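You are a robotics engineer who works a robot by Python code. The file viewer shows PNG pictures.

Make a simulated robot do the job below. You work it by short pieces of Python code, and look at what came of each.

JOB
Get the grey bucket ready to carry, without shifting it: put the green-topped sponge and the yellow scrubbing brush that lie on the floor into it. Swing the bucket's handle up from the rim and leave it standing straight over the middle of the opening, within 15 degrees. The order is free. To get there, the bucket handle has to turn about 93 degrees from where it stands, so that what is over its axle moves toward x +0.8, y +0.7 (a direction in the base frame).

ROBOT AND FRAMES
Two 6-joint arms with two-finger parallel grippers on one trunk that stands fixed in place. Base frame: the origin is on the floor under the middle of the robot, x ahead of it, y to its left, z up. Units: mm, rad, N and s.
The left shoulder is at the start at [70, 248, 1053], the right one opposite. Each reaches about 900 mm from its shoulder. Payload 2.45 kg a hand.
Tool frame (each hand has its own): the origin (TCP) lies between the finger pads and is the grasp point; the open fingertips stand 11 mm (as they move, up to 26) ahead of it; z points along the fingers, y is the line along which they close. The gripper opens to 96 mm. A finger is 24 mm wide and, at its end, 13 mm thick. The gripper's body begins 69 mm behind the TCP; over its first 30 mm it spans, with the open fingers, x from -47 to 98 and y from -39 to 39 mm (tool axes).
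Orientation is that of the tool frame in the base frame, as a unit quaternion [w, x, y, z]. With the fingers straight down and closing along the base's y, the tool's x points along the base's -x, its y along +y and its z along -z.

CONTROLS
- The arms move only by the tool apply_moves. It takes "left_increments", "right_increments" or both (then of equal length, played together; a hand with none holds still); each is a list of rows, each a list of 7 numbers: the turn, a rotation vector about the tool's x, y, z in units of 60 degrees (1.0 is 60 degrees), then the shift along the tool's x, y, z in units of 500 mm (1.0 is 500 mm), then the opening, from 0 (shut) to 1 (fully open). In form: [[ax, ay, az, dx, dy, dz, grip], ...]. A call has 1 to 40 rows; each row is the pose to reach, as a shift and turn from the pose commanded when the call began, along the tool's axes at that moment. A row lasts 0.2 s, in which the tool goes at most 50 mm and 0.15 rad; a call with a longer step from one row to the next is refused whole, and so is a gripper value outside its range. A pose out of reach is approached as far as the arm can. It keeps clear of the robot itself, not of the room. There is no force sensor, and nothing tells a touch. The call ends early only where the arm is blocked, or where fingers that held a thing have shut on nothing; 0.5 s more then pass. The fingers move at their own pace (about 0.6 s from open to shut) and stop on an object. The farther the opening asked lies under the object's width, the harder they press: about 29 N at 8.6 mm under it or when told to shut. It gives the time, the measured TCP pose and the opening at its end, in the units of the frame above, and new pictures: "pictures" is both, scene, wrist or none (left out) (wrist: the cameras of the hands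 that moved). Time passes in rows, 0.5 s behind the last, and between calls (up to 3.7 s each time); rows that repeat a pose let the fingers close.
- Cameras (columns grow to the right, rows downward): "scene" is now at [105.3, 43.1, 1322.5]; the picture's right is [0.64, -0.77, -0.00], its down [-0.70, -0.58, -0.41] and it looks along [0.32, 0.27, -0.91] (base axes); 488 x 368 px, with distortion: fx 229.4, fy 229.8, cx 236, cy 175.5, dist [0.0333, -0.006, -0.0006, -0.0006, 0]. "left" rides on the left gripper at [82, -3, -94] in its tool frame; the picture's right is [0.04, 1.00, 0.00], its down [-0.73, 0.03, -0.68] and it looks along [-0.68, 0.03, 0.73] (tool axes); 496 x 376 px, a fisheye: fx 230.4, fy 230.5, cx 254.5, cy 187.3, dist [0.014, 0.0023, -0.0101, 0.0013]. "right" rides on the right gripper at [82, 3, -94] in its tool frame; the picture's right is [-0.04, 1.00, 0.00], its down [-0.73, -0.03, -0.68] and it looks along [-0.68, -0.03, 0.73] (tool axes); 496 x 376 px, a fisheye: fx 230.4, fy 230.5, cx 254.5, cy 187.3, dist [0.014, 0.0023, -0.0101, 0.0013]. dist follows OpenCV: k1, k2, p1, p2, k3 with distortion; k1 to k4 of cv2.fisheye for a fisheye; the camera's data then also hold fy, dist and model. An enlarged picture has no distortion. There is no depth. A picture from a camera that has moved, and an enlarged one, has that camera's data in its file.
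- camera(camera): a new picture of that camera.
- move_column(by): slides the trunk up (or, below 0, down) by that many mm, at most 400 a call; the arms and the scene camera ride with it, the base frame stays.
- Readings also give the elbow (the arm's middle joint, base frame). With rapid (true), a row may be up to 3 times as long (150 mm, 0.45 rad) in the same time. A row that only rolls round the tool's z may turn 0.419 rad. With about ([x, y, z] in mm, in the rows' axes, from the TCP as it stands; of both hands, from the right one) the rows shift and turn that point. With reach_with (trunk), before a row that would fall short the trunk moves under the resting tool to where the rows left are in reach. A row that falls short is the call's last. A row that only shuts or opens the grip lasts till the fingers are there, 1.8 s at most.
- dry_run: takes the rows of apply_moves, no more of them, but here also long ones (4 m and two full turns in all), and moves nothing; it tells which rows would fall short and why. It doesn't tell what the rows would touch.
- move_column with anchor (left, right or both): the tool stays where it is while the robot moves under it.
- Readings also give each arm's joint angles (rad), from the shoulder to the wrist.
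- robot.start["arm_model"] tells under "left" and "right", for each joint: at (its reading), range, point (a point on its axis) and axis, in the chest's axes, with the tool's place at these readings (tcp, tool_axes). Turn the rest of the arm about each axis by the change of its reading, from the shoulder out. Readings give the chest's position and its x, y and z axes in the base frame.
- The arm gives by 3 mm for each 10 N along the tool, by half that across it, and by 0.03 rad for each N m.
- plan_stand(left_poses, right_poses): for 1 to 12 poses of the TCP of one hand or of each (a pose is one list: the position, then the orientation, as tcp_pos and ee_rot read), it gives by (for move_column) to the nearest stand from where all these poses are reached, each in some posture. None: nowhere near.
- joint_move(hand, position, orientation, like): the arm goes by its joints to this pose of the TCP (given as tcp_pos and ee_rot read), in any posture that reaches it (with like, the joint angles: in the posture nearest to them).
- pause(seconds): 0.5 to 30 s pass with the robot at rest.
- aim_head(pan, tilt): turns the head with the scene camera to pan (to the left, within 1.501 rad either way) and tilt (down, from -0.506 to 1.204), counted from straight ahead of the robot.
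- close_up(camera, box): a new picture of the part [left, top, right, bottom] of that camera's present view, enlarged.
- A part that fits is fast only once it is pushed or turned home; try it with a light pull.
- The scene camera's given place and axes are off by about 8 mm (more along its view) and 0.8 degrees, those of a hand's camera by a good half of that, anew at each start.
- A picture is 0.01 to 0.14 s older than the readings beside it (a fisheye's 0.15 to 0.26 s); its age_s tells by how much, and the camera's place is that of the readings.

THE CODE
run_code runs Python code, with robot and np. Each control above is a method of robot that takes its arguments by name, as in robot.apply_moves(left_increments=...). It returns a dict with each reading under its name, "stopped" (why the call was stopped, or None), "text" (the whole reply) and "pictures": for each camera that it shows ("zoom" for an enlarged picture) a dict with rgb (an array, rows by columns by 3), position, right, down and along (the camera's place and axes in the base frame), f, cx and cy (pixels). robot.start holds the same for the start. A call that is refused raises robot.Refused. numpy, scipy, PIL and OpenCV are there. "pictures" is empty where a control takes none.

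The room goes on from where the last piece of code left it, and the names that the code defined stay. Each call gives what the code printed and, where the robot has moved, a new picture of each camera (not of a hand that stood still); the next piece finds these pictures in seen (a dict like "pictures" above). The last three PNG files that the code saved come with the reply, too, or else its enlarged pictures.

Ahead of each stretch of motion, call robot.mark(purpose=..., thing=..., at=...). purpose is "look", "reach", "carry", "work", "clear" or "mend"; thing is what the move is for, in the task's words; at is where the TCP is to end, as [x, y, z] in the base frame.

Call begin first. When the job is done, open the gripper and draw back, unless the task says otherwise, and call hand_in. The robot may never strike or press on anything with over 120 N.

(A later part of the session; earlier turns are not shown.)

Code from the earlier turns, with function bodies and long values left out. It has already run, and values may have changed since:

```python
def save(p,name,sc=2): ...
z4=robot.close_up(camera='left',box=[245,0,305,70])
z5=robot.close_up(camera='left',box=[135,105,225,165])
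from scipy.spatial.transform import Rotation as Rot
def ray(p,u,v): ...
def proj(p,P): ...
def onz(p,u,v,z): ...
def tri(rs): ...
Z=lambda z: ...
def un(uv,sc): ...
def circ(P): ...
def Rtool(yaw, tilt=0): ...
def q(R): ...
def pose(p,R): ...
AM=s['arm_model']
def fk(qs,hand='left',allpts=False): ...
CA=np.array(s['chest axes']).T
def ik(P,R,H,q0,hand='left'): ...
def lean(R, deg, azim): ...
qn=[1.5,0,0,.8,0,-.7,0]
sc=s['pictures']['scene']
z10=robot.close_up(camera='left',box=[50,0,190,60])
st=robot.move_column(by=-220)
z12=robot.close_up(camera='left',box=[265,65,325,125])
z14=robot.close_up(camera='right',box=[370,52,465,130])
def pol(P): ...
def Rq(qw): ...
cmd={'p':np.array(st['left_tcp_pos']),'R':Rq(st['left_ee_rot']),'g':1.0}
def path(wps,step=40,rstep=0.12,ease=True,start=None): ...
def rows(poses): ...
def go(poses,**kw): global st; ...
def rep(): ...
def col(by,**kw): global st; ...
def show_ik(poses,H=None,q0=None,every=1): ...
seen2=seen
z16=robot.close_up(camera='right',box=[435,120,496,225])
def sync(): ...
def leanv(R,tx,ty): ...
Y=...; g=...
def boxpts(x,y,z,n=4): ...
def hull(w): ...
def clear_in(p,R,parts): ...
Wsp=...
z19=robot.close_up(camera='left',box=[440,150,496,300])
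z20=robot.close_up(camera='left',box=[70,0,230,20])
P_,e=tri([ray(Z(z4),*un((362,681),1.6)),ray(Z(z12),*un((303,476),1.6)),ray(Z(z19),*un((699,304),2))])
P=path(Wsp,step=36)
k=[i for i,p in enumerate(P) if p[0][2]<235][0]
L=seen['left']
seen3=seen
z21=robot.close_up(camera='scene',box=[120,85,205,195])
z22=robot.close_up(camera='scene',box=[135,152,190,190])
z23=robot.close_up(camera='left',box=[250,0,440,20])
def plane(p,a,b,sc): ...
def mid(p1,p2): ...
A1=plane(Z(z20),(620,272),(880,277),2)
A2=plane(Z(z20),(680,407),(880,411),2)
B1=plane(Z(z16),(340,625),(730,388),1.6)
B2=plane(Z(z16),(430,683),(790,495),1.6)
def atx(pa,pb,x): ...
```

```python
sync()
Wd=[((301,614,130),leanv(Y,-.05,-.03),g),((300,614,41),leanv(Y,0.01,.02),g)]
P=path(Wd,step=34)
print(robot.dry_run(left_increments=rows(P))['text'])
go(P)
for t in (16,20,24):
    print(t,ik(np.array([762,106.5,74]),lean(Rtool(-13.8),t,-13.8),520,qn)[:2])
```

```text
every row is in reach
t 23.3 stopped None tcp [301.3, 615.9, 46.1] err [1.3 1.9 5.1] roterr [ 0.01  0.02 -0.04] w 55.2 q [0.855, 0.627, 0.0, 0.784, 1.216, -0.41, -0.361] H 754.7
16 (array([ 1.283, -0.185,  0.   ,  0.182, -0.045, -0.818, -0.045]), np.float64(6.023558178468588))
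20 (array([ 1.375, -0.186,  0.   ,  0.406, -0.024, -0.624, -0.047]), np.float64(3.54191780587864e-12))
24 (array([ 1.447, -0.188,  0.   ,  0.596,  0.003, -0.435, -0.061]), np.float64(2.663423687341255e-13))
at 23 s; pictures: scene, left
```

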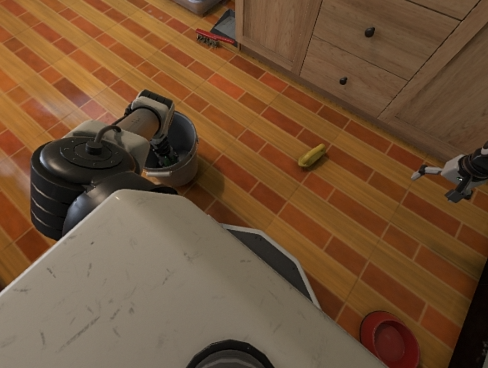

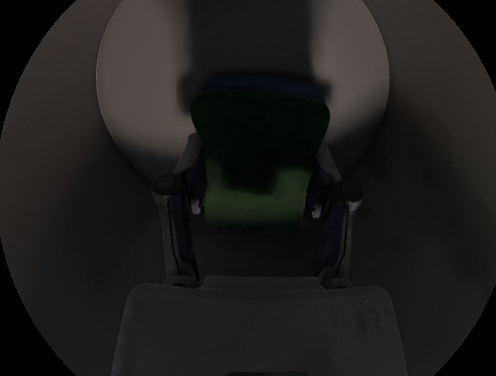

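```python
L=seen['left'];seen4=seen
for h in (0,5,10): print(circ(np.array([onz(L,*p,h) for p in [(123,1),(103,36),(96,78),(102,118),(118,150),(363,1),(382,38),(389,80),(385,115)]])))
Yb=Rtool(-13.8);Rb=lean(Yb,23,-13.8);pbg=np.array([762,106.5,74.])
pre=pbg-Rb.apply([0,0,70])+[0,0,235]
c0=dict(p=np.array([301,615,37.]),R=cmd['R'],g=.8)
Wout=[((301,613,130),leanv(Y,-.05,-.03),.8),((303,612,210),leanv(Y,-.08,-.1),.8),((314,604,290),leanv(Y,-.03,-.17),.8),((385,545,335),leanv(Rtool(66),.03,-.18),.8),((530,370,365),leanv(Rtool(35),.12,-.12),.75),(pre,Rb,.7)]
P=path(Wout,start=c0,step=40)
show_ik(P)
```

```text
(array([308.4  , 594.086]), np.float64(104.4), np.float64(0.35))
(array([307.494, 591.923]), np.float64(100.7), np.float64(0.34))
(array([306.589, 589.76 ]), np.float64(96.9), np.float64(0.33))
[301. 615.  56.] [ 0.89  0.64  0.    0.82  1.15 -0.41 -0.33] 0.0 elbow [284. 472. 542.] wrist [301. 613. 263.] 0.8
[301. 614.  90.] [ 1.04  0.7   0.    1.    1.09 -0.37 -0.37] 0.0 elbow [301. 490. 582.] wrist [306. 615. 296.] 0.8
[301. 613. 129.] [ 1.2   0.77  0.    1.15  0.89 -0.32 -0.3 ] 0.0 elbow [307. 511. 628.] wrist [311. 619. 335.] 0.8
[302. 613. 168.] [ 1.35  0.86  0.    1.27  0.58 -0.29 -0.11] 0.0 elbow [300. 534. 672.] wrist [315. 626. 373.] 0.8
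[303. 612. 206.] [ 1.52  0.96  0.    1.37  0.12 -0.3   0.24] 0.0 elbow [282. 556. 712.] wrist [319. 632. 411.] 0.8
[306. 610. 248.] [ 1.73  1.1   0.    1.47 -0.4  -0.34  0.62] 0.0 elbow [242. 582. 751.] wrist [318. 637. 453.] 0.8
[313. 605. 285.] [ 1.96  1.25  0.    1.55 -0.84 -0.47  0.94] 0.0 elbow [191. 604. 772.] wrist [320. 639. 489.] 0.8
[329. 592. 308.] [ 2.1   1.31  0.    1.61 -1.04 -0.55  1.06] 0.0 elbow [169. 611. 778.] wrist [332. 628. 512.] 0.8
[360. 567. 326.] [ 2.12  1.22  0.    1.66 -1.01 -0.51  1.06] 0.0 elbow [194. 601. 796.] wrist [358. 603. 529.] 0.8
[390. 540. 337.] [ 2.09  1.1   0.    1.69 -0.92 -0.43  1.02] 0.0 elbow [230. 584. 812.] wrist [383. 577. 540.] 0.8
[415. 513. 344.] [ 2.07  0.99  0.    1.73 -0.86 -0.36  0.97] 0.0 elbow [265. 562. 827.] wrist [406. 547. 548.] 0.79
[440. 484. 351.] [ 2.05  0.87  0.    1.75 -0.78 -0.3   0.92] 0.0 elbow [299. 534. 839.] wrist [428. 516. 555.] 0.78
[464. 454. 356.] [ 2.03  0.74  0.    1.76 -0.66 -0.24  0.82] 0.0 elbow [331. 502. 849.] wrist [449. 483. 560.] 0.77
[489. 422. 360.] [ 2.01  0.62  0.    1.76 -0.47 -0.19  0.66] 0.0 elbow [359. 466. 856.] wrist [470. 450. 564.] 0.76
[513. 391. 364.] [ 1.99  0.5   0.    1.74 -0.22 -0.16  0.42] 0.0 elbow [382. 428. 861.] wrist [491. 417. 567.] 0.76
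[537. 361. 366.] [ 1.97  0.39  0.    1.71  0.05 -0.15  0.17] 0.0 elbow [401. 390. 862.] wrist [511. 385. 569.] 0.75
[562. 331. 367.] [ 1.95  0.28  0.    1.68  0.26 -0.14 -0.05] 0.0 elbow [415. 353. 861.] wrist [529. 352. 570.] 0.74
[586. 301. 369.] [ 1.94  0.18  0.    1.63  0.42 -0.14 -0.21] 0.0 elbow [424. 317. 858.] wrist [547. 319. 571.] 0.74
[611. 270. 370.] [ 1.92  0.1   0.    1.57  0.5  -0.15 -0.3 ] 0.0 elbow [430. 285. 853.] wrist [565. 287. 571.] 0.73
[635. 240. 371.] [ 1.9   0.02  0.    1.5   0.5  -0.16 -0.32] 0.0 elbow [434. 255. 846.] wrist [583. 256. 570.] 0.72
[659. 210. 372.] [ 1.87 -0.05  0.    1.41  0.44 -0.18 -0.3 ] 0.0 elbow [436. 229. 836.] wrist [601. 225. 570.] 0.72
[683. 179. 373.] [ 1.84 -0.11  0.    1.31  0.36 -0.21 -0.25] 0.0 elbow [437. 207. 823.] wrist [618. 195. 568.] 0.71
[708. 148. 373.] [ 1.79 -0.16  0.    1.19  0.26 -0.24 -0.2 ] 0.0 elbow [437. 188. 806.] wrist [636. 166. 566.] 0.71
[726. 125. 373.] [ 1.75 -0.19  0.    1.09  0.19 -0.28 -0.17] 0.0 elbow [437. 177. 791.] wrist [650. 144. 565.] 0.7
[735. 113. 373.] [ 1.73 -0.21  0.    1.03  0.15 -0.3  -0.16] 0.0 elbow [436. 171. 782.] wrist [657. 132. 564.] 0.7
at 23 s; pictures: none, as the robot has not moved
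```

```python
sync()
pe=np.array([301,615.5,36.]);Re=cmd['R']
go([(pe,Re,g)])
robot.mark(purpose='clear',thing='green-topped sponge',at=[303,612,210])
c0=dict(p=pe,R=Re,g=.8)
P=path(Wout,start=c0,step=40)
k=[i for i,p in enumerate(P) if p[0][2]>200][0]
go([(pe,Re,.8)]+P[:k+1]); Prest=P[k+1:]
```

```text
t 24.0 stopped None tcp [302.2, 613.4, 36.1] err [ 1.2 -2.1  0.1] roterr [ 0.01  0.02 -0.13] w 55.2 q [0.805, 0.609, 0.0, 0.707, 1.182, -0.429, -0.286] H 754.7
t 25.9 stopped None tcp [303.0, 609.2, 205.0] err [ 0.2 -2.9 -0.6] roterr [ 0.24 -0.33 -0.31] w 76.3 q [1.524, 0.967, 0.0, 1.391, 0.124, -0.269, 0.223] H 754.6
at 26 s; pictures: scene, left
```

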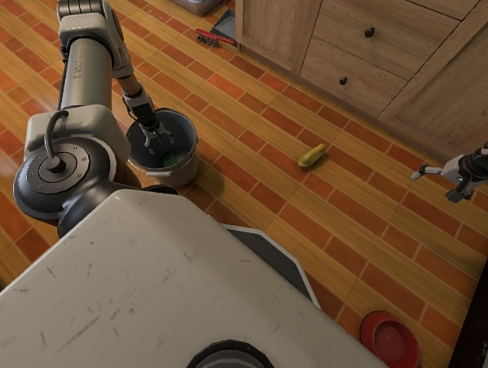

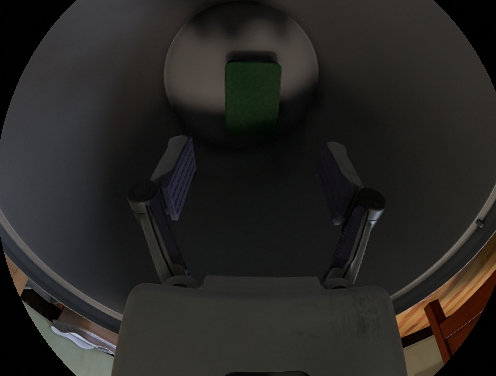

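```python
seen5=seen
robot.mark(purpose='reach',thing='yellow scrubbing brush',at=[762,106,74])
go(Prest)
col(-236)
```

```text
t 30.3 stopped None tcp [733.7, 111.1, 372.2] err [-1.7 -1.9 -1.2] roterr [ 0.26  0.08 -0.1 ] w 67.5 q [1.747, -0.216, 0.0, 1.066, 0.152, -0.274, -0.161] H 755.0
t 34.0 stopped None tcp [734.0, 110.6, 137.3] err [-1.4 -2.4 -0.1] roterr [ 0.03 -0.14 -0.26] w 67.5 q [1.742, -0.215, 0.0, 1.058, 0.154, -0.274, -0.162] H 521.3
at 34 s; pictures: scene, right, left
```

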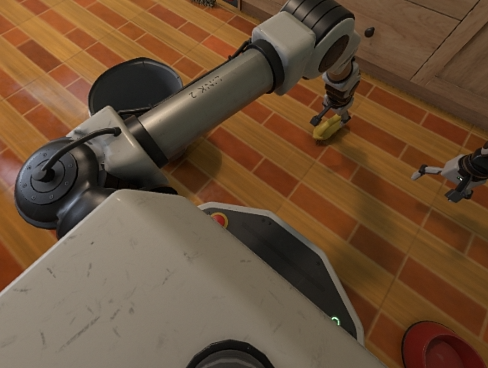

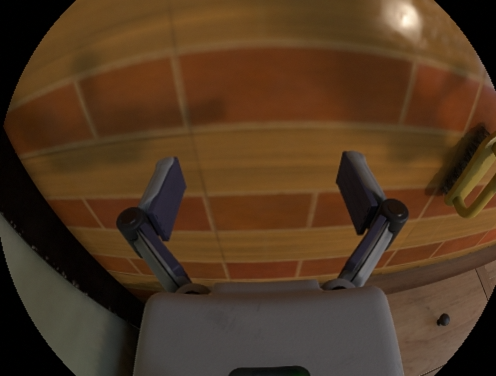

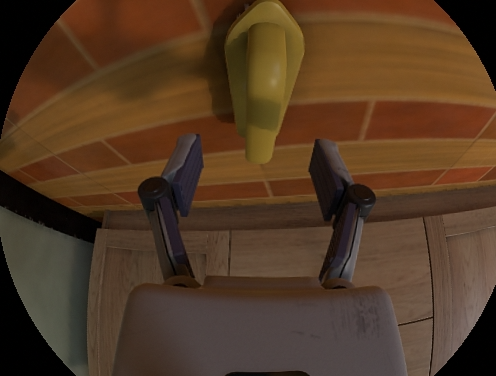

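```python
seen6=seen;L=seen['left']
for a,b in [((248,70),(286,70)),((247,110),(280,110)),((246,150),(273,150))]:
    A_,B_=onz(L,*a,70),onz(L,*b,70);print((A_+B_)/2,np.linalg.norm(A_-B_))
sync()
print(robot.dry_run(left_increments=rows(path([(pbg+[2,0,0],Rb,.55)],step=30)))['text'])
z24=robot.close_up(camera='right',box=[420,120,496,275])
save(Z(z24),'a.png',1.6)
```

```text
[716.84  120.822  70.   ] 24.23568978728733
[754.306 111.906  70.   ] 25.20245702480416
[808.919  98.456  70.   ] 26.089967720807895
every row is in reach
at 34 s; pictures: scene, a.png
```

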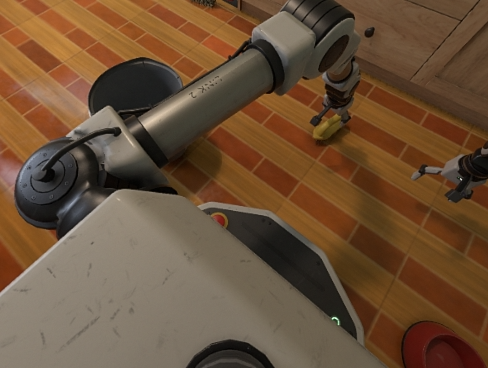

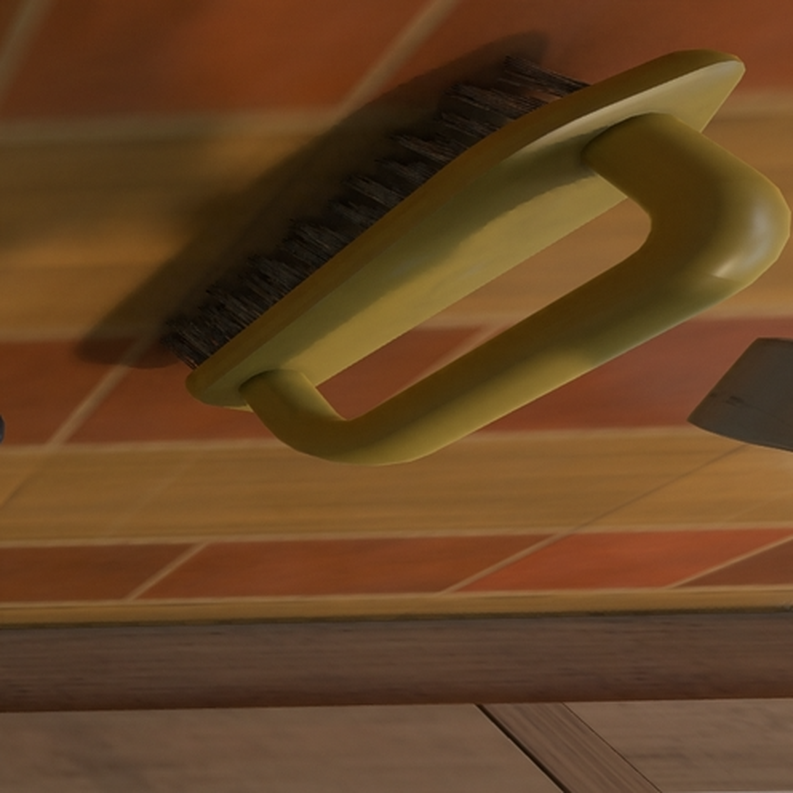

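```python
pbg=np.array([764,107.5,73.])
go(path([(pbg,Rb,.55)],step=30)+[(pbg,Rb,0.0)])
```

```text
t 36.1 stopped None tcp [764.2, 106.7, 73.1] err [ 0.2 -0.8  0.1] roterr [ 0.03 -0.14 -0.26] w 25.4 q [1.449, -0.188, 0.0, 0.592, -0.005, -0.45, -0.056] H 521.3
at 36 s; pictures: scene, left
```

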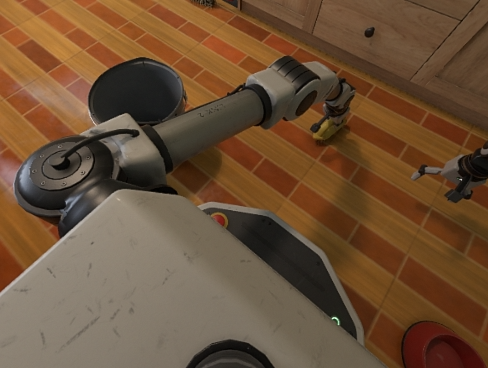

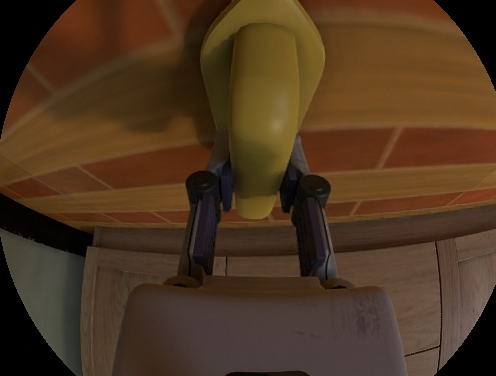

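```python
C=np.array([308.5,594.])
bl=np.array([[a,b*sg,z] for sg in (-1,1) for a,b,z in [(-86,5,-45),(-42,32,-45),(0,29,-45),(40,25,-45),(80,20,-45),(-72,10,-73),(-42,32,-73),(0,30,-73),(40,26,-73),(76,22,-73),(76,13,0),(-50,13,0)]])
bt=Rb.inv().apply(Rot.from_euler('z',-13.8,degrees=True).apply(bl))
def hull(w):
    h=w/2
    return dict(body=boxpts((-47,47),(-39,39),(-115,-69)),cam=boxpts((62,102),(-20,16),(-115,-72)),upper=np.array([[55*np.cos(a),55*np.sin(a),z] for a in np.linspace(0,6.28,16) for z in np.linspace(-250,-115,8)]),
                fing=boxpts((-12,12),(-h-13,h+13),(-10,24)),knuck=boxpts((-17,17),(-h-22,h+22),(-40,-8)))
parts=hull(26);parts['obj']=bt
H=825
c0=dict(p=cmd['p']+[0,0,H-521.3],R=cmd['R'],g=0)
Y2=Rtool(-8)
Wb=[((560,350,392),leanv(Y2,.15,-.12),0),((400,525,398),leanv(Y2,.08,-.17),0),((331,584,358),leanv(Y2,.02,-.17),0),((324,589,275),leanv(Y2,.0,-.13),0),((324,590,195),leanv(Y2,.04,-.08),0),((325,590,112),leanv(Y2,.11,-.04),0)]
P=path(Wb,start=c0,step=36)
show_ik(P,H=H)
for p,R,_ in P[9:]: print(p.round(0),clear_in(p,R,parts))
```

```text
[753. 121. 378.] [ 1.48 -0.17  0.    0.67  0.04 -0.42 -0.1 ] 0.0 elbow [434. 185. 761.] wrist [677. 141. 569.] 0.0
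[734. 145. 380.] [ 1.56 -0.14  0.    0.86  0.14 -0.34 -0.21] 0.0 elbow [440. 196. 790.] wrist [663. 164. 572.] 0.0
[712. 172. 382.] [ 1.62 -0.1   0.    1.02  0.26 -0.28 -0.35] 0.0 elbow [443. 211. 814.] wrist [645. 192. 576.] 0.0
[689. 199. 383.] [ 1.67 -0.05  0.    1.14  0.39 -0.24 -0.51] 0.0 elbow [445. 228. 833.] wrist [628. 220. 580.] 0.0
[667. 226. 385.] [ 1.71 -0.    0.    1.25  0.51 -0.21 -0.68] 0.0 elbow [445. 248. 848.] wrist [611. 247. 583.] 0.0
[644. 253. 387.] [ 1.75  0.06  0.    1.34  0.61 -0.19 -0.82] 0.0 elbow [443. 269. 860.] wrist [593. 275. 586.] 0.0
[621. 280. 388.] [ 1.77  0.12  0.    1.42  0.66 -0.18 -0.93] 0.0 elbow [440. 293. 870.] wrist [576. 303. 589.] 0.0
[598. 306. 390.] [ 1.8   0.19  0.    1.49  0.66 -0.17 -0.99] 0.0 elbow [435. 319. 878.] wrist [558. 330. 591.] 0.0
[575. 333. 391.] [ 1.82  0.27  0.    1.54  0.6  -0.16 -1.  ] 0.0 elbow [427. 347. 885.] wrist [540. 357. 593.] 0.0
[552. 360. 392.] [ 1.84  0.35  0.    1.59  0.51 -0.15 -0.98] 0.0 elbow [417. 377. 890.] wrist [521. 385. 595.] 0.0
[528. 387. 394.] [ 1.86  0.44  0.    1.64  0.39 -0.14 -0.96] 0.0 elbow [402. 410. 894.] wrist [500. 414. 597.] 0.0
[505. 414. 395.] [ 1.89  0.55  0.    1.68  0.16 -0.13 -0.83] 0.0 elbow [383. 443. 896.] wrist [479. 442. 598.] 0.0
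[481. 441. 396.] [ 1.91  0.65  0.    1.7  -0.14 -0.14 -0.62] 0.0 elbow [360. 477. 896.] wrist [457. 471. 599.] 0.0
[457. 467. 397.] [ 1.94  0.77  0.    1.72 -0.44 -0.17 -0.43] 0.0 elbow [332. 509. 895.] wrist [435. 499. 600.] 0.0
[433. 492. 398.] [ 1.98  0.88  0.    1.72 -0.67 -0.22 -0.31] 0.0 elbow [299. 539. 892.] wrist [413. 526. 601.] 0.0
[409. 517. 398.] [ 2.02  1.01  0.    1.72 -0.84 -0.29 -0.25] 0.0 elbow [263. 566. 886.] wrist [391. 551. 601.] 0.0
[382. 541. 395.] [ 2.07  1.13  0.    1.71 -0.98 -0.37 -0.22] 0.0 elbow [223. 588. 875.] wrist [368. 576. 598.] 0.0
[352. 567. 381.] [ 2.08  1.24  0.    1.67 -1.03 -0.43 -0.28] 0.0 elbow [191. 603. 858.] wrist [343. 602. 585.] 0.0
[332. 583. 361.] [ 1.99  1.23  0.    1.62 -0.89 -0.4  -0.44] 0.0 elbow [195. 602. 848.] wrist [327. 618. 565.] 0.0
[327. 587. 334.] [ 1.82  1.12  0.    1.56 -0.51 -0.29 -0.74] 0.0 elbow [233. 587. 835.] wrist [325. 619. 538.] 0.0
[324. 588. 295.] [ 1.62  0.99  0.    1.46  0.17 -0.25 -1.3 ] 0.0 elbow [274. 563. 804.] wrist [323. 617. 500.] 0.0
[324. 589. 259.] [ 1.45  0.89  0.    1.36  0.67 -0.28 -1.69] 0.0 elbow [299. 541. 767.] wrist [322. 614. 464.] 0.0
[324. 590. 223.] [ 1.31  0.81  0.    1.26  1.01 -0.33 -1.93] 0.0 elbow [310. 520. 728.] wrist [319. 610. 429.] 0.0
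[324. 590. 188.] [ 1.17  0.74  0.    1.14  1.21 -0.38 -2.03] 0.0 elbow [313. 500. 688.] wrist [314. 606. 394.] 0.0
[324. 590. 153.] [ 1.03  0.67  0.    1.    1.35 -0.43 -2.06] 0.0 elbow [304. 482. 647.] wrist [309. 602. 358.] 0.0
[325. 590. 126.] [ 0.91  0.62  0.    0.86  1.41 -0.46 -2.02] 0.0 elbow [291. 468. 615.] wrist [304. 600. 331.] 0.0
[325. 590. 112.] [ 0.85  0.6   0.    0.77  1.42 -0.47 -1.98] 0.0 elbow [280. 460. 597.] wrist [302. 598. 317.] 0.0
[552. 360. 392.] {'body': 213, 'cam': 198, 'upper': 253, 'fing': 187, 'knuck': 193, 'obj': 131}
[528. 387. 394.] {'body': 199, 'cam': 188, 'upper': 243, 'fing': 159, 'knuck': 170, 'obj': 104}
[505. 414. 395.] {'body': 191, 'cam': 186, 'upper': 237, 'fing': 135, 'knuck': 151, 'obj': 81}
[481. 441. 396.] {'body': 189, 'cam': 188, 'upper': 235, 'fing': 116, 'knuck': 139, 'obj': 70}
[457. 467. 397.] {'body': 190, 'cam': 192, 'upper': 236, 'fing': 106, 'knuck': 134, 'obj': 60}
[433. 492. 398.] {'body': 195, 'cam': 199, 'upper': 239, 'fing': 105, 'knuck': 135, 'obj': 51}
[409. 517. 398.] {'body': 198, 'cam': 206, 'upper': 241, 'fing': 107, 'knuck': 138, 'obj': 42}
[382. 541. 395.] {'body': 198, 'cam': 209, 'upper': 241, 'fing': 110, 'knuck': 139, 'obj': 36}
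[352. 567. 381.] {'body': 186, 'cam': 192, 'upper': 230, 'fing': 112, 'knuck': 137, 'obj': 34}
[332. 583. 361.] {'body': 169, 'cam': 168, 'upper': 211, 'fing': 110, 'knuck': 128, 'obj': 46}
[327. 587. 334.] {'body': 144, 'cam': 142, 'upper': 186, 'fing': 97, 'knuck': 110, 'obj': 44}
[324. 588. 295.] {'body': 110, 'cam': 106, 'upper': 151, 'fing': 87, 'knuck': 90, 'obj': 40}
[324. 589. 259.] {'body': 81, 'cam': 74, 'upper': 120, 'fing': 84, 'knuck': 81, 'obj': 37}
[324. 590. 223.] {'body': 61, 'cam': 46, 'upper': 94, 'fing': 81, 'knuck': 78, 'obj': 33}
[324. 590. 188.] {'body': 56, 'cam': 36, 'upper': 74, 'fing': 77, 'knuck': 74, 'obj': 29}
[324. 590. 153.] {'body': 55, 'cam': 31, 'upper': 67, 'fing': 73, 'knuck': 70, 'obj': 24}
[325. 590. 126.] {'body': 53, 'cam': 27, 'upper': 67, 'fing': 69, 'knuck': 66, 'obj': 21}
[325. 590. 112.] {'body': 53, 'cam': 24, 'upper': 67, 'fing': 67, 'knuck': 64, 'obj': 19}
at 36 s; pictures: none, as the robot has not moved
```

```python
robot.mark(purpose='carry',thing='yellow scrubbing brush',at=[325,590,110])
col(305);sync()
Wb=[((560,350,394),leanv(Y2,.13,-.10),0),((400,525,402),leanv(Y2,.13,-.25),0),((331,582,362),leanv(Y2,.12,-.27),0),((324,586,275),leanv(Y2,.01,-.17),0),((324,589,195),leanv(Y2,.04,-.09),0),((325,590,120),leanv(Y2,.11,-.04),0)]
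P=path(Wb,step=36)
show_ik(P)
for p,R,_ in P[12:]: print(p.round(0),clear_in(p,R,parts))
print(robot.dry_run(left_increments=rows(P))['text'])
```

```text
t 40.6 stopped None tcp [764.0, 106.8, 375.9] err [ 0.  -0.7 -2.1] roterr [ 0.03 -0.14 -0.26] w 25.4 q [1.454, -0.19, 0.0, 0.607, -0.007, -0.442, -0.054] H 826.3
[753. 120. 377.] [ 1.47 -0.17  0.    0.66  0.04 -0.43 -0.1 ] 0.0 elbow [434. 185. 759.] wrist [677. 140. 568.] 0.0
[734. 144. 379.] [ 1.55 -0.14  0.    0.84  0.12 -0.35 -0.19] 0.0 elbow [440. 195. 788.] wrist [663. 163. 572.] 0.0
[712. 171. 381.] [ 1.62 -0.1   0.    1.    0.23 -0.29 -0.32] 0.0 elbow [443. 210. 813.] wrist [647. 190. 576.] 0.0
[690. 198. 384.] [ 1.67 -0.06  0.    1.13  0.34 -0.25 -0.46] 0.0 elbow [445. 226. 832.] wrist [630. 217. 580.] 0.0
[667. 225. 386.] [ 1.71 -0.01  0.    1.24  0.43 -0.22 -0.59] 0.0 elbow [445. 245. 848.] wrist [613. 244. 584.] 0.0
[645. 252. 388.] [ 1.74  0.05  0.    1.33  0.5  -0.2  -0.71] 0.0 elbow [443. 266. 860.] wrist [596. 271. 588.] 0.0
[622. 278. 390.] [ 1.77  0.11  0.    1.41  0.53 -0.19 -0.79] 0.0 elbow [440. 289. 871.] wrist [579. 298. 591.] 0.0
[599. 305. 391.] [ 1.8   0.18  0.    1.48  0.51 -0.18 -0.83] 0.0 elbow [436. 314. 879.] wrist [562. 325. 594.] 0.0
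[576. 331. 393.] [ 1.82  0.25  0.    1.53  0.43 -0.17 -0.81] 0.0 elbow [429. 341. 886.] wrist [545. 352. 596.] 0.0
[553. 358. 394.] [ 1.84  0.33  0.    1.58  0.35 -0.16 -0.81] 0.0 elbow [419. 371. 892.] wrist [526. 380. 598.] 0.0
[530. 385. 396.] [ 1.86  0.44  0.    1.64  0.35 -0.14 -0.91] 0.0 elbow [403. 407. 895.] wrist [503. 411. 599.] 0.0
[506. 412. 398.] [ 1.89  0.55  0.    1.67  0.25 -0.14 -0.92] 0.0 elbow [383. 444. 897.] wrist [480. 443. 600.] 0.0
[483. 439. 399.] [ 1.92  0.67  0.    1.7   0.06 -0.15 -0.83] 0.0 elbow [357. 480. 897.] wrist [456. 475. 601.] 0.0
[459. 465. 400.] [ 1.95  0.79  0.    1.71 -0.17 -0.17 -0.71] 0.0 elbow [326. 515. 895.] wrist [432. 506. 601.] 0.0
[435. 490. 401.] [ 1.99  0.92  0.    1.71 -0.39 -0.22 -0.61] 0.0 elbow [290. 546. 890.] wrist [408. 536. 601.] 0.0
[411. 515. 402.] [ 2.04  1.05  0.    1.71 -0.57 -0.29 -0.55] 0.0 elbow [249. 574. 883.] wrist [384. 564. 601.] 0.0
[385. 538. 400.] [ 2.1   1.19  0.    1.69 -0.76 -0.37 -0.48] 0.0 elbow [204. 597. 869.] wrist [359. 591. 598.] 0.0
[354. 564. 387.] [ 2.13  1.33  0.    1.65 -0.87 -0.45 -0.51] 0.0 elbow [161. 613. 848.] wrist [329. 618. 584.] 0.0
[333. 581. 367.] [ 2.05  1.34  0.    1.6  -0.69 -0.42 -0.72] 0.0 elbow [160. 614. 839.] wrist [308. 636. 565.] 0.0
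[328. 584. 341.] [ 1.85  1.19  0.    1.55 -0.25 -0.33 -1.05] 0.0 elbow [210. 597. 835.] wrist [310. 633. 541.] 0.0
[325. 585. 303.] [ 1.64  1.03  0.    1.46  0.28 -0.31 -1.44] 0.0 elbow [263. 571. 808.] wrist [316. 626. 505.] 0.0
[324. 586. 266.] [ 1.47  0.91  0.    1.36  0.63 -0.33 -1.67] 0.0 elbow [294. 545. 772.] wrist [321. 620. 470.] 0.0
[324. 588. 231.] [ 1.33  0.83  0.    1.27  0.95 -0.35 -1.89] 0.0 elbow [308. 524. 735.] wrist [318. 614. 436.] 0.0
[324. 589. 196.] [ 1.19  0.75  0.    1.16  1.16 -0.38 -1.99] 0.0 elbow [313. 504. 696.] wrist [316. 608. 401.] 0.0
[324. 590. 160.] [ 1.05  0.68  0.    1.03  1.33 -0.43 -2.06] 0.0 elbow [306. 485. 655.] wrist [309. 604. 366.] 0.0
[325. 590. 134.] [ 0.94  0.64  0.    0.9   1.41 -0.45 -2.05] 0.0 elbow [295. 471. 624.] wrist [305. 600. 339.] 0.0
[325. 590. 120.] [ 0.88  0.61  0.    0.82  1.44 -0.46 -2.02] 0.0 elbow [286. 464. 607.] wrist [302. 598. 325.] 0.0
[483. 439. 399.] {'body': 190, 'cam': 188, 'upper': 236, 'fing': 120, 'knuck': 141, 'obj': 72}
[459. 465. 400.] {'body': 190, 'cam': 191, 'upper': 236, 'fing': 109, 'knuck': 136, 'obj': 64}
[435. 490. 401.] {'body': 194, 'cam': 198, 'upper': 237, 'fing': 108, 'knuck': 136, 'obj': 57}
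[411. 515. 402.] {'body': 198, 'cam': 205, 'upper': 240, 'fing': 109, 'knuck': 139, 'obj': 52}
[385. 538. 400.] {'body': 200, 'cam': 207, 'upper': 240, 'fing': 112, 'knuck': 142, 'obj': 45}
[354. 564. 387.] {'body': 191, 'cam': 185, 'upper': 229, 'fing': 115, 'knuck': 140, 'obj': 38}
[333. 581. 367.] {'body': 170, 'cam': 158, 'upper': 207, 'fing': 114, 'knuck': 132, 'obj': 39}
[328. 584. 341.] {'body': 149, 'cam': 137, 'upper': 185, 'fing': 99, 'knuck': 115, 'obj': 40}
[325. 585. 303.] {'body': 117, 'cam': 107, 'upper': 154, 'fing': 85, 'knuck': 94, 'obj': 39}
[324. 586. 266.] {'body': 85, 'cam': 78, 'upper': 123, 'fing': 82, 'knuck': 80, 'obj': 37}
[324. 588. 231.] {'body': 65, 'cam': 50, 'upper': 98, 'fing': 80, 'knuck': 77, 'obj': 33}
[324. 589. 196.] {'body': 57, 'cam': 38, 'upper': 77, 'fing': 77, 'knuck': 74, 'obj': 30}
[324. 590. 160.] {'body': 55, 'cam': 32, 'upper': 68, 'fing': 73, 'knuck': 70, 'obj': 25}
[325. 590. 134.] {'body': 54, 'cam': 28, 'upper': 68, 'fing': 70, 'knuck': 67, 'obj': 22}
[325. 590. 120.] {'body': 53, 'cam': 25, 'upper': 68, 'fing': 68, 'knuck': 65, 'obj': 20}
every row is in reach
at 41 s; pictures: scene, right, left
```

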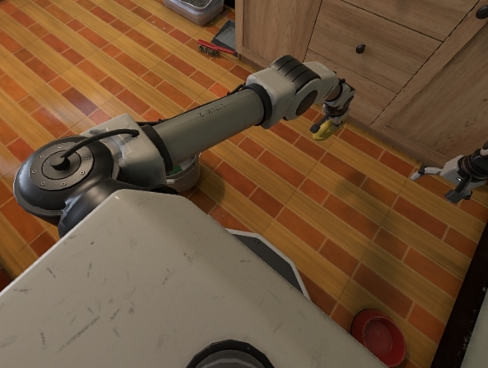

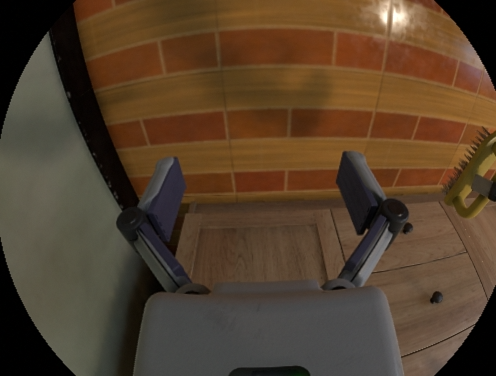

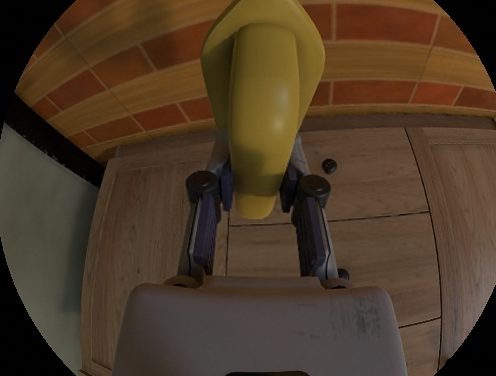

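```python
go(P)
```

```text
t 47.2 stopped None tcp [326.6, 590.6, 121.3] err [1.6 0.6 1.3] roterr [-0.   -0.3  -0.03] w 25.4 q [0.894, 0.62, 0.0, 0.846, 1.468, -0.466, -2.068] H 825.4
at 47 s; pictures: scene, left
```

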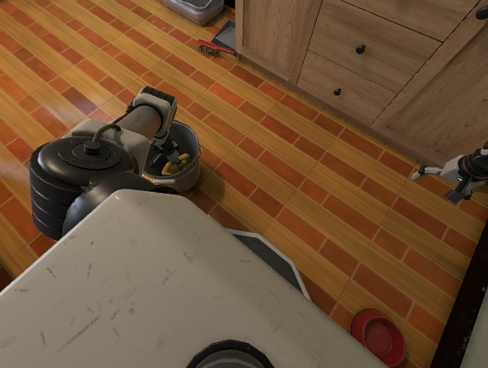

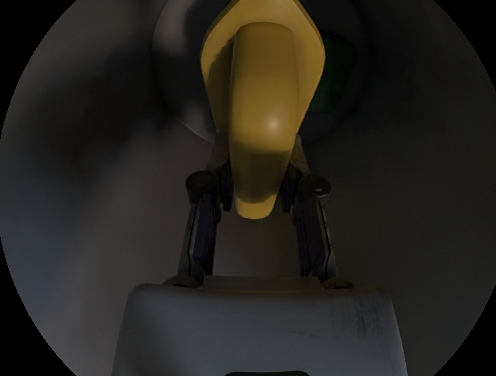

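```python
seen7=seen
# base size
S2=seen2['scene'];S3=seen3['scene']
for h in (60,240,280,320):
    print(h,[onz(Z(z10),*un(u,1.6),h).round(0) for u in [(662,325),(565,430),(485,200),(358,388)]])
AX=np.array([308.5,595,244.5]);saz=40.7;RG=146.5
def hframe(saz=saz):
    a=np.radians(saz);sv=np.array([np.cos(a),np.sin(a),0]);ax=np.array([-np.sin(a),np.cos(a),0]);return sv,ax
def hpose(th,D,lat=0,roll=1,pitch=None,yaw=0):
    """th: handle's elevation; D: fingertips past the grip's centre"""
    sv,ax=hframe();t=np.radians(th)
    G=AX+RG*(-sv*np.cos(t)+np.array([0,0,np.sin(t)]))+lat*ax
    x=-ax*roll;R0=Rot.from_matrix(np.c_[x,np.cross(sv,x),sv])
    R=Rot.from_rotvec(ax*np.radians(th if pitch is None else pitch))*Rot.from_euler('z',yaw,degrees=True)*R0
    return G+R.apply([0,0,D-26]),R
rng=np.random.default_rng(0)
def allik(p,R,H,n=25):
    rg=np.array(AM['left']['range']);out=[]
    for i in range(n):
        a,e,pts=ik(p,R,H,rng.uniform(rg[:,0],rg[:,1]))
        if e<1 and not any(np.abs(a-b).max()<.05 for b in out): out.append(a)
    return out
for H in (825,870,900):
  for yaw in (0,-12,12):
    for roll in (1,-1):
        p,R=hpose(-3,4,roll=roll,pitch=0,yaw=yaw)
        print(H,yaw,roll,allik(p,R,H,10))
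```

```text
60 [array([201., 210.,  60.]), array([265.,  95.,  60.]), array([149.,  96.,  60.]), array([247., -79.,  60.])]
240 [array([236., 278., 240.]), array([281., 197., 240.]), array([199., 197., 240.]), array([269.,  72., 240.])]
280 [array([244., 293., 280.]), array([285., 219., 280.]), array([210., 219., 280.]), array([273., 106., 280.])]
320 [array([251., 309., 320.]), array([289., 242., 320.]), array([221., 242., 320.]), array([278., 140., 320.])]
825 0 1 []
825 0 -1 []
825 -12 1 []
825 -12 -1 []
825 12 1 [array([ 0.555,  0.14 ,  0.   ,  1.261, -2.22 , -1.939, -0.949]), array([0.556, 0.139, 0.   , 1.262, 0.922, 1.94 , 2.192])]
825 12 -1 [array([ 0.555,  0.14 ,  0.   ,  1.262, -2.22 , -1.94 ,  2.192]), array([ 0.556,  0.14 ,  0.   ,  1.262,  0.922,  1.94 , -0.949])]
870 0 1 [array([0.354, 0.175, 0.   , 0.925, 0.688, 1.922, 2.051]), array([ 0.354,  0.175,  0.   ,  0.924, -2.454, -1.921, -1.091])]
870 0 -1 [array([ 0.354,  0.175,  0.   ,  0.925, -2.454, -1.922,  2.051]), array([ 0.354,  0.175,  0.   ,  0.926,  0.688,  1.922, -1.09 ])]
870 -12 1 [array([ 0.278,  0.236,  0.   ,  0.841, -2.677, -1.98 , -1.125]), array([0.278, 0.236, 0.   , 0.842, 0.464, 1.98 , 2.016])]
870 -12 -1 [array([ 0.279,  0.236,  0.   ,  0.842,  0.464,  1.98 , -1.125]), array([ 0.278,  0.236,  0.   ,  0.841, -2.678, -1.98 ,  2.016])]
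870 12 1 [array([0.427, 0.121, 0.   , 0.971, 0.905, 1.835, 2.061]), array([ 0.426,  0.121,  0.   ,  0.97 , -2.236, -1.834, -1.081])]
870 12 -1 [array([ 0.426,  0.121,  0.   ,  0.971, -2.236, -1.834,  2.061]), array([ 0.427,  0.121,  0.   ,  0.971,  0.905,  1.835, -1.08 ])]
900 0 1 [array([0.223, 0.159, 0.   , 0.631, 0.685, 1.791, 1.945]), array([ 0.222,  0.159,  0.   ,  0.629, -2.457, -1.791, -1.197])]
900 0 -1 [array([ 0.222,  0.159,  0.   ,  0.63 , -2.457, -1.791,  1.945]), array([ 0.223,  0.159,  0.   ,  0.631,  0.685,  1.792, -1.196])]
900 -12 1 [array([ 0.116,  0.214,  0.   ,  0.481, -2.664, -1.797, -1.217]), array([0.117, 0.214, 0.   , 0.483, 0.477, 1.798, 1.925])]
900 -12 -1 [array([ 0.118,  0.214,  0.   ,  0.484,  0.477,  1.799, -1.216])]
900 12 1 [array([0.304, 0.11 , 0.   , 0.699, 0.897, 1.738, 1.942])]
900 12 -1 [array([ 0.305,  0.11 ,  0.   ,  0.7  ,  0.897,  1.739, -1.199]), array([ 0.304,  0.11 ,  0.   ,  0.698, -2.244, -1.738,  1.942])]
at 47 s; pictures: none, as the robot has not moved
```

```python
GR=9.7
def tipz(w): return 26-(55-np.sqrt(55**2-max(w/2-10,0)**2))
def hp(th,pitch,D,w,gap=0,lat=0):
    """handle at elevation th, tool pitched down by pitch, tips D past the grip's centre, opening w, lower pad gap from the grip"""
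    p,R=hpose(th,26,lat=lat,roll=-1,pitch=pitch)
    sv,ax=hframe();f=np.radians(pitch);d=np.cos(f)*sv-[0,0,np.sin(f)];n=np.sin(f)*sv+[0,0,np.cos(f)]
    return p+(D-tipz(w))*d+(w/2-GR-gap)*n,R,w/96
c0=dict(p=np.array([326,590,110.]),R=cmd['R'],g=.55)
Wh=[((320,588,200),leanv(Y2,.04,-.09),.55),((310,582,275),leanv(Rtool(-14),.03,-.15),.55),((268,548,325),leanv(Rtool(-30),.1,-.05),.55),((205,500,325),hp(0,55,0,50)[1],.55),hp(-3,30,-26,53,6)]
P=path(Wh,start=c0,step=36)
qq=show_ik(P)
print()
sw=[hp(-3,30,9,53,6)]+[hp(t,30+(t+3)*50/93,12,24) for t in np.linspace(7,90,10)]+[hp(90,80,-60,60,20)]
show_ik(sw,q0=qq)
```

```text
[325. 590. 127.] [ 0.92  0.62  0.    0.86  1.4  -0.46 -2.01] 0.0 elbow [291. 468. 615.] wrist [305. 600. 332.] 0.55
[324. 589. 156.] [ 1.04  0.68  0.    1.01  1.35 -0.43 -2.06] 0.0 elbow [305. 483. 650.] wrist [308. 603. 361.] 0.55
[321. 588. 190.] [ 1.18  0.74  0.    1.16  1.23 -0.38 -2.05] 0.0 elbow [312. 502. 690.] wrist [311. 606. 395.] 0.55
[318. 587. 225.] [ 1.31  0.82  0.    1.29  1.08 -0.33 -2.05] 0.0 elbow [307. 524. 731.] wrist [310. 609. 430.] 0.55
[313. 584. 260.] [ 1.46  0.92  0.    1.41  0.82 -0.27 -1.95] 0.0 elbow [291. 548. 770.] wrist [306. 612. 465.] 0.55
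[305. 579. 286.] [ 1.6   1.02  0.    1.53  0.5  -0.17 -1.81] 0.0 elbow [266. 568. 800.] wrist [297. 606. 491.] 0.55
[289. 566. 310.] [ 1.76  1.16  0.    1.7  -1.43 -0.08 -0.11] 0.0 elbow [221. 593. 823.] wrist [276. 585. 515.] 0.55
[272. 551. 324.] [ 1.9   1.32  0.    1.83 -2.16 -0.25  0.38] 0.0 elbow [166. 612. 826.] wrist [253. 563. 530.] 0.55
[259. 541. 325.] [ 1.91  1.38  0.    1.93 -2.57 -0.38  0.66] 0.0 elbow [144. 617. 820.] wrist [231. 539. 530.] 0.55
[248. 532. 325.] [ 2.18  1.77  0.    2.01 -2.53 -0.72  0.21] 0.0 elbow [ 24. 616. 758.] wrist [209. 514. 527.] 0.55
[237. 524. 325.] [ 2.16  1.85  0.    2.08 -2.76 -0.81  0.26] 0.0 elbow [ -1. 609. 742.] wrist [187. 490. 523.] 0.55
[227. 516. 325.] [ 2.2   1.98  0.    2.11 -2.86 -0.91  0.15] 11.2 elbow [-33. 593. 713.] wrist [177. 470. 516.] 0.55
[218. 509. 325.] [ 2.25  2.03  0.    2.12 -2.86 -0.98  0.04] 40.0 elbow [-43. 585. 697.] wrist [181. 462. 515.] 0.55
[208. 502. 325.] [ 2.27  2.05  0.    2.13 -2.86 -1.01 -0.04] 70.3 elbow [-45. 582. 691.] wrist [184. 458. 517.] 0.55
[198. 495. 322.] [ 2.28  2.06  0.    2.13 -2.86 -1.03 -0.07] 104.3 elbow [-46. 579. 686.] wrist [187. 457. 517.] 0.55
[189. 488. 311.] [ 2.3   2.1   0.    2.09 -2.86 -0.99 -0.13] 140.1 elbow [-53. 572. 675.] wrist [186. 462. 506.] 0.55
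[180. 482. 294.] [ 2.33  2.19  0.    1.98 -2.86 -0.83 -0.25] 175.3 elbow [-69. 554. 653.] wrist [175. 477. 474.] 0.55
[173. 478. 279.] [ 2.13  2.57  0.    1.97 -0.94  0.73 -2.79] 40.0 elbow [-183.  453.  632.] wrist [ 42. 402. 420.] 0.55
[169. 475. 271.] [ 2.13  2.57  0.    1.94 -1.02  0.71 -2.71] 51.8 elbow [-183.  453.  633.] wrist [ 35. 407. 414.] 0.55

[192. 495. 253.] [ 2.21  2.57  0.    1.85 -1.    0.67 -2.73] 47.3 elbow [-166.  453.  612.] wrist [ 56. 422. 394.] 0.55
[191. 494. 272.] [ 2.2   2.57  0.    1.93 -0.84  0.72 -2.87] 25.6 elbow [-169.  453.  616.] wrist [ 63. 408. 411.] 0.25
[195. 497. 296.] [ 2.19  2.56  0.    2.02 -0.71  0.8  -3.  ] 1.6 elbow [-169.  454.  617.] wrist [ 74. 396. 430.] 0.25
[202. 503. 319.] [ 2.14  2.39  0.    2.12 -0.51  0.9  -3.  ] 4.0 elbow [-147.  504.  651.] wrist [ 89. 412. 467.] 0.25
[212. 512. 340.] [ 2.11  2.21  0.    2.19 -0.32  0.99 -2.96] 0.0 elbow [-107.  551.  685.] wrist [112. 426. 499.] 0.25
[224. 522. 359.] [ 2.03  1.92  0.    2.23 -0.18  1.02 -2.74] 0.0 elbow [-32. 602. 742.] wrist [134. 445. 529.] 0.25
[238. 534. 375.] [ 1.9   1.57  0.    2.23 -0.1   1.01 -2.42] 11.5 elbow [ 78. 624. 796.] wrist [163. 459. 545.] 0.25
[254. 548. 388.] [ 2.02  1.57  0.    2.18  0.14  0.94 -2.6 ] 29.5 elbow [ 82. 624. 798.] wrist [200. 470. 553.] 0.25
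[271. 563. 397.] [ 2.15  1.57  0.    2.11  0.43  0.88 -2.84] 39.8 elbow [ 85. 624. 800.] wrist [241. 492. 563.] 0.25
[290. 579. 403.] [ 2.2   1.5   0.    2.01  0.69  0.78 -3.  ] 41.7 elbow [108. 623. 816.] wrist [276. 520. 574.] 0.25
[308. 595. 405.] [ 2.13  1.35  0.    1.92  0.85  0.63 -3.  ] 44.9 elbow [153. 615. 842.] wrist [300. 540. 576.] 0.25
[298. 586. 472.] [ 2.32  1.37  0.    2.08  0.92  0.93 -3.  ] 85.7 elbow [143. 617. 853.] wrist [320. 493. 627.] 0.62
at 47 s; pictures: none, as the robot has not moved
```

```python
qd=ik(*hp(-3,30,-26,53,6)[:2],1000,[.4,.2,0,.8,.7,1.3,-1.1])[0]
sw=[hp(-3,30,-26,53,6),hp(-3,30,9,53,6)]+[hp(t,30+(t+3)*45/93,12,24) for t in np.linspace(7,90,10)]+[hp(90,75,-60,60,20)]
show_ik(sw,q0=qd,H=1000)
ok=max(ik(p,R,1000,qd)[1] for p,R,_ in sw[:3])<1
if ok:
    sync()
    pe=np.array([326,591,108.]);Re=cmd['R']
    go([(pe+[0,0,5],Re,0),(pe,Re,0),(pe,Re,.6)])
```

```text
[169. 475. 271.] [ 0.39  0.19  0.    0.98  0.43  1.46 -1.11] 0.0 elbow [181. 320. 648.] wrist [ 34. 359. 374.] 0.55
[192. 495. 253.] [ 0.35  0.21  0.    0.81  0.43  1.33 -1.15] 0.0 elbow [167. 328. 645.] wrist [ 57. 378. 357.] 0.55
[191. 494. 272.] [ 0.48  0.25  0.    1.06  0.34  1.38 -1.09] 0.0 elbow [209. 340. 663.] wrist [ 62. 383. 390.] 0.25
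[195. 497. 296.] [ 0.6   0.29  0.    1.27  0.24  1.4  -1.07] 0.0 elbow [245. 357. 686.] wrist [ 74. 393. 427.] 0.25
[202. 503. 319.] [ 0.71  0.36  0.    1.43  0.14  1.39 -1.07] 0.0 elbow [274. 380. 713.] wrist [ 89. 406. 462.] 0.25
[211. 511. 340.] [ 0.81  0.43  0.    1.55  0.03  1.35 -1.1 ] 0.0 elbow [295. 406. 743.] wrist [107. 422. 494.] 0.25
[223. 522. 359.] [ 0.92  0.52  0.    1.63 -0.08  1.27 -1.14] 0.0 elbow [309. 434. 778.] wrist [129. 440. 523.] 0.25
[238. 534. 375.] [ 1.03  0.61  0.    1.68 -0.18  1.15 -1.19] 0.0 elbow [316. 463. 815.] wrist [153. 461. 548.] 0.25
[253. 548. 388.] [ 1.13  0.69  0.    1.7  -0.25  0.99 -1.24] 0.0 elbow [317. 489. 850.] wrist [179. 484. 569.] 0.25
[271. 562. 397.] [ 1.23  0.77  0.    1.67 -0.31  0.81 -1.28] 0.0 elbow [313. 509. 880.] wrist [207. 508. 586.] 0.25
[289. 578. 403.] [ 1.3   0.81  0.    1.62 -0.37  0.61 -1.28] 0.0 elbow [309. 521. 902.] wrist [237. 533. 598.] 0.25
[307. 594. 405.] [ 1.34  0.83  0.    1.53 -0.48  0.42 -1.19] 0.0 elbow [307. 526. 913.] wrist [267. 559. 605.] 0.25
[293. 581. 471.] [ 1.64  1.07  0.    1.79 -0.09  0.43 -1.86] 0.0 elbow [249. 579. 981.] wrist [252. 547. 670.] 0.62
t 48.4 stopped None tcp [325.2, 593.3, 108.8] err [-0.8  2.3  0.8] roterr [ 0.23 -0.32 -0.14] w 57.4 q [0.827, 0.599, 0.0, 0.754, 1.445, -0.48, -1.993] H 825.4
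at 48 s; pictures: scene, left
```

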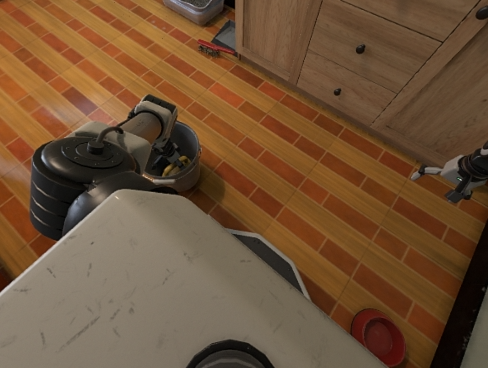

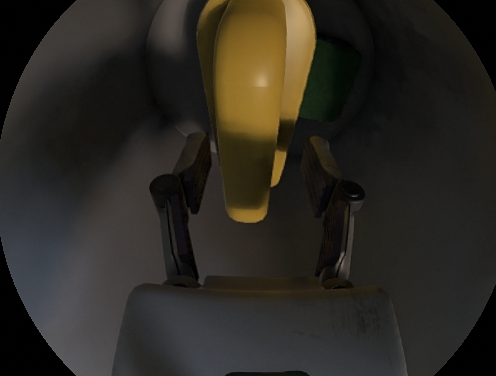

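```python
z25=robot.close_up(camera='left',box=[140,0,380,240])
im=np.clip(255*(Z(z25)['rgb']/255.)**0.6,0,255).astype(np.uint8);save(im,'a.png',1.6)
```

```text
at 48 s; pictures: a.png
```

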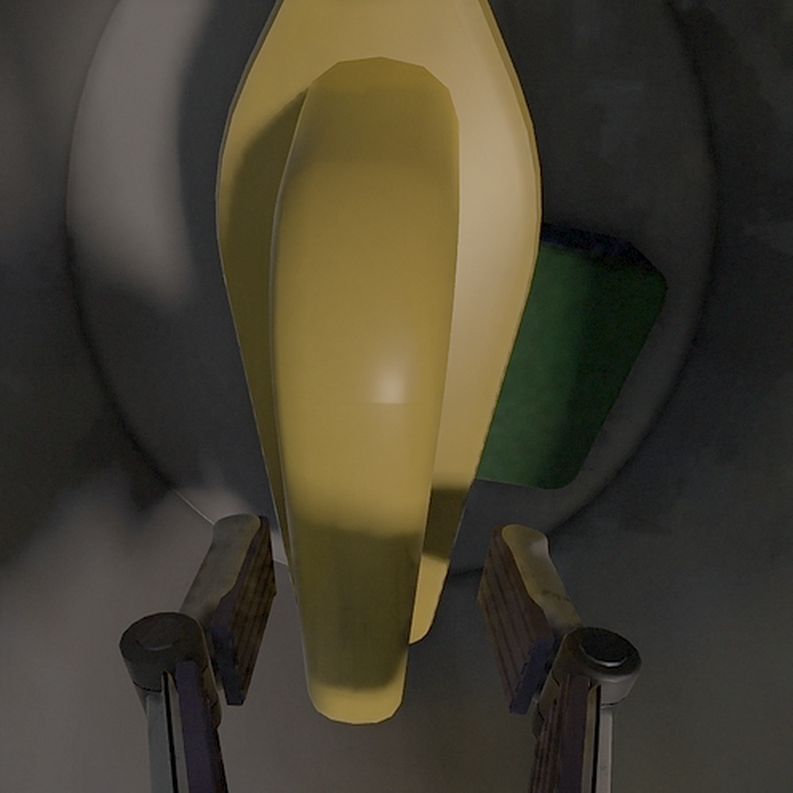

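```python
robot.mark(purpose='clear',thing='yellow scrubbing brush',at=[325,593,289])
col(180);sync()
```

```text
t 51.1 stopped None tcp [324.7, 590.9, 286.9] err [-1.3 -0.1 -1.1] roterr [ 0.12 -0.31 -0.14] w 57.4 q [0.827, 0.597, 0.0, 0.756, 1.449, -0.48, -1.997] H 1006.4
at 51 s; pictures: scene, right, left
```

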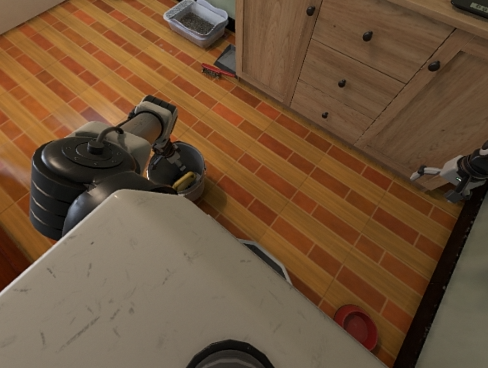

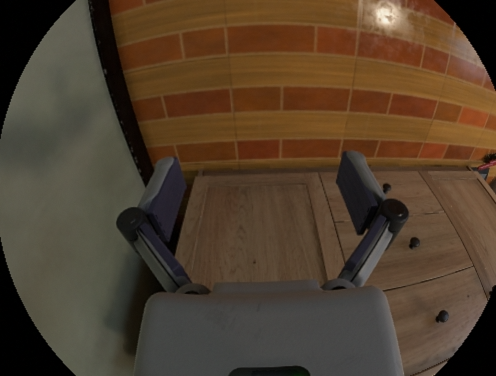

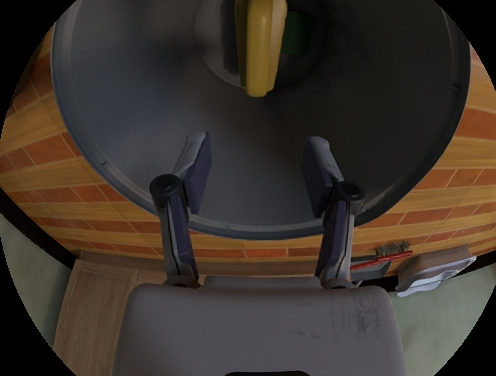

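```python
seen8=seen;L=seen['left']
print(proj(L,np.array([[403,485.5,244.5],[214,705,244.5],[232,471,238]])))
z26=robot.close_up(camera='left',box=[45,40,125,175])
z27=robot.close_up(camera='left',box=[380,60,475,200])
z28=robot.close_up(camera='left',box=[190,190,320,260])
for z,n in ((z26,'a'),(z27,'b'),(z28,'c')): save(np.clip(255*(Z(z)['rgb']/255.)**0.7,0,255).astype(np.uint8),n+'.png',1.6)
q0=np.array(st['left_joint angles']);H=st['chest position'][2];cp=np.array([2.8,1.1,H])
def FK(a):
    p,r=fk(a);return CA@p+cp,Rot.from_matrix(CA@r)
p0,R0=FK(q0);print(p0-cmd['p'],np.degrees((R0*cmd['R'].inv()).as_rotvec()))
pre=hp(-3,30,-26,53,6)
qd=ik(*pre[:2],H,qd)[0]
for f in np.linspace(0,1,11):
    p,R=FK(q0+(qd-q0)*f);print(p.round(0),R.apply([0,0,1]).round(2),R.apply([1,0,0]).round(2))
```

```text
[[159.008 205.21 ]
 [441.887 -21.56 ]
 [ 63.442  43.152]]
[-2.641 -0.081  2.36 ] [ 0.142 -0.544 -0.118]
[322. 591. 289.] [ 0.12 -0.04 -0.99] [-0.98  0.14 -0.12]
[274. 597. 268.] [-0.02  0.1  -0.99] [-0.99  0.16  0.04]
[234. 605. 256.] [-0.11  0.25 -0.96] [-0.97  0.19  0.16]
[203. 612. 250.] [-0.15  0.4  -0.9 ] [-0.94  0.21  0.26]
[182. 616. 249.] [-0.14  0.54 -0.83] [-0.92  0.25  0.31]
[170. 614. 251.] [-0.07  0.65 -0.76] [-0.89  0.3   0.34]
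[165. 605. 253.] [ 0.05  0.72 -0.69] [-0.87  0.37  0.33]
[166. 586. 255.] [ 0.19  0.75 -0.64] [-0.84  0.46  0.29]
[169. 558. 259.] [ 0.35  0.73 -0.59] [-0.8   0.56  0.22]
[171. 520. 263.] [ 0.51  0.67 -0.54] [-0.74  0.67  0.13]
[169. 475. 271.] [ 0.66  0.56 -0.5 ] [-0.65  0.76 -0.  ]
at 51 s; pictures: a.png, b.png, c.png
```

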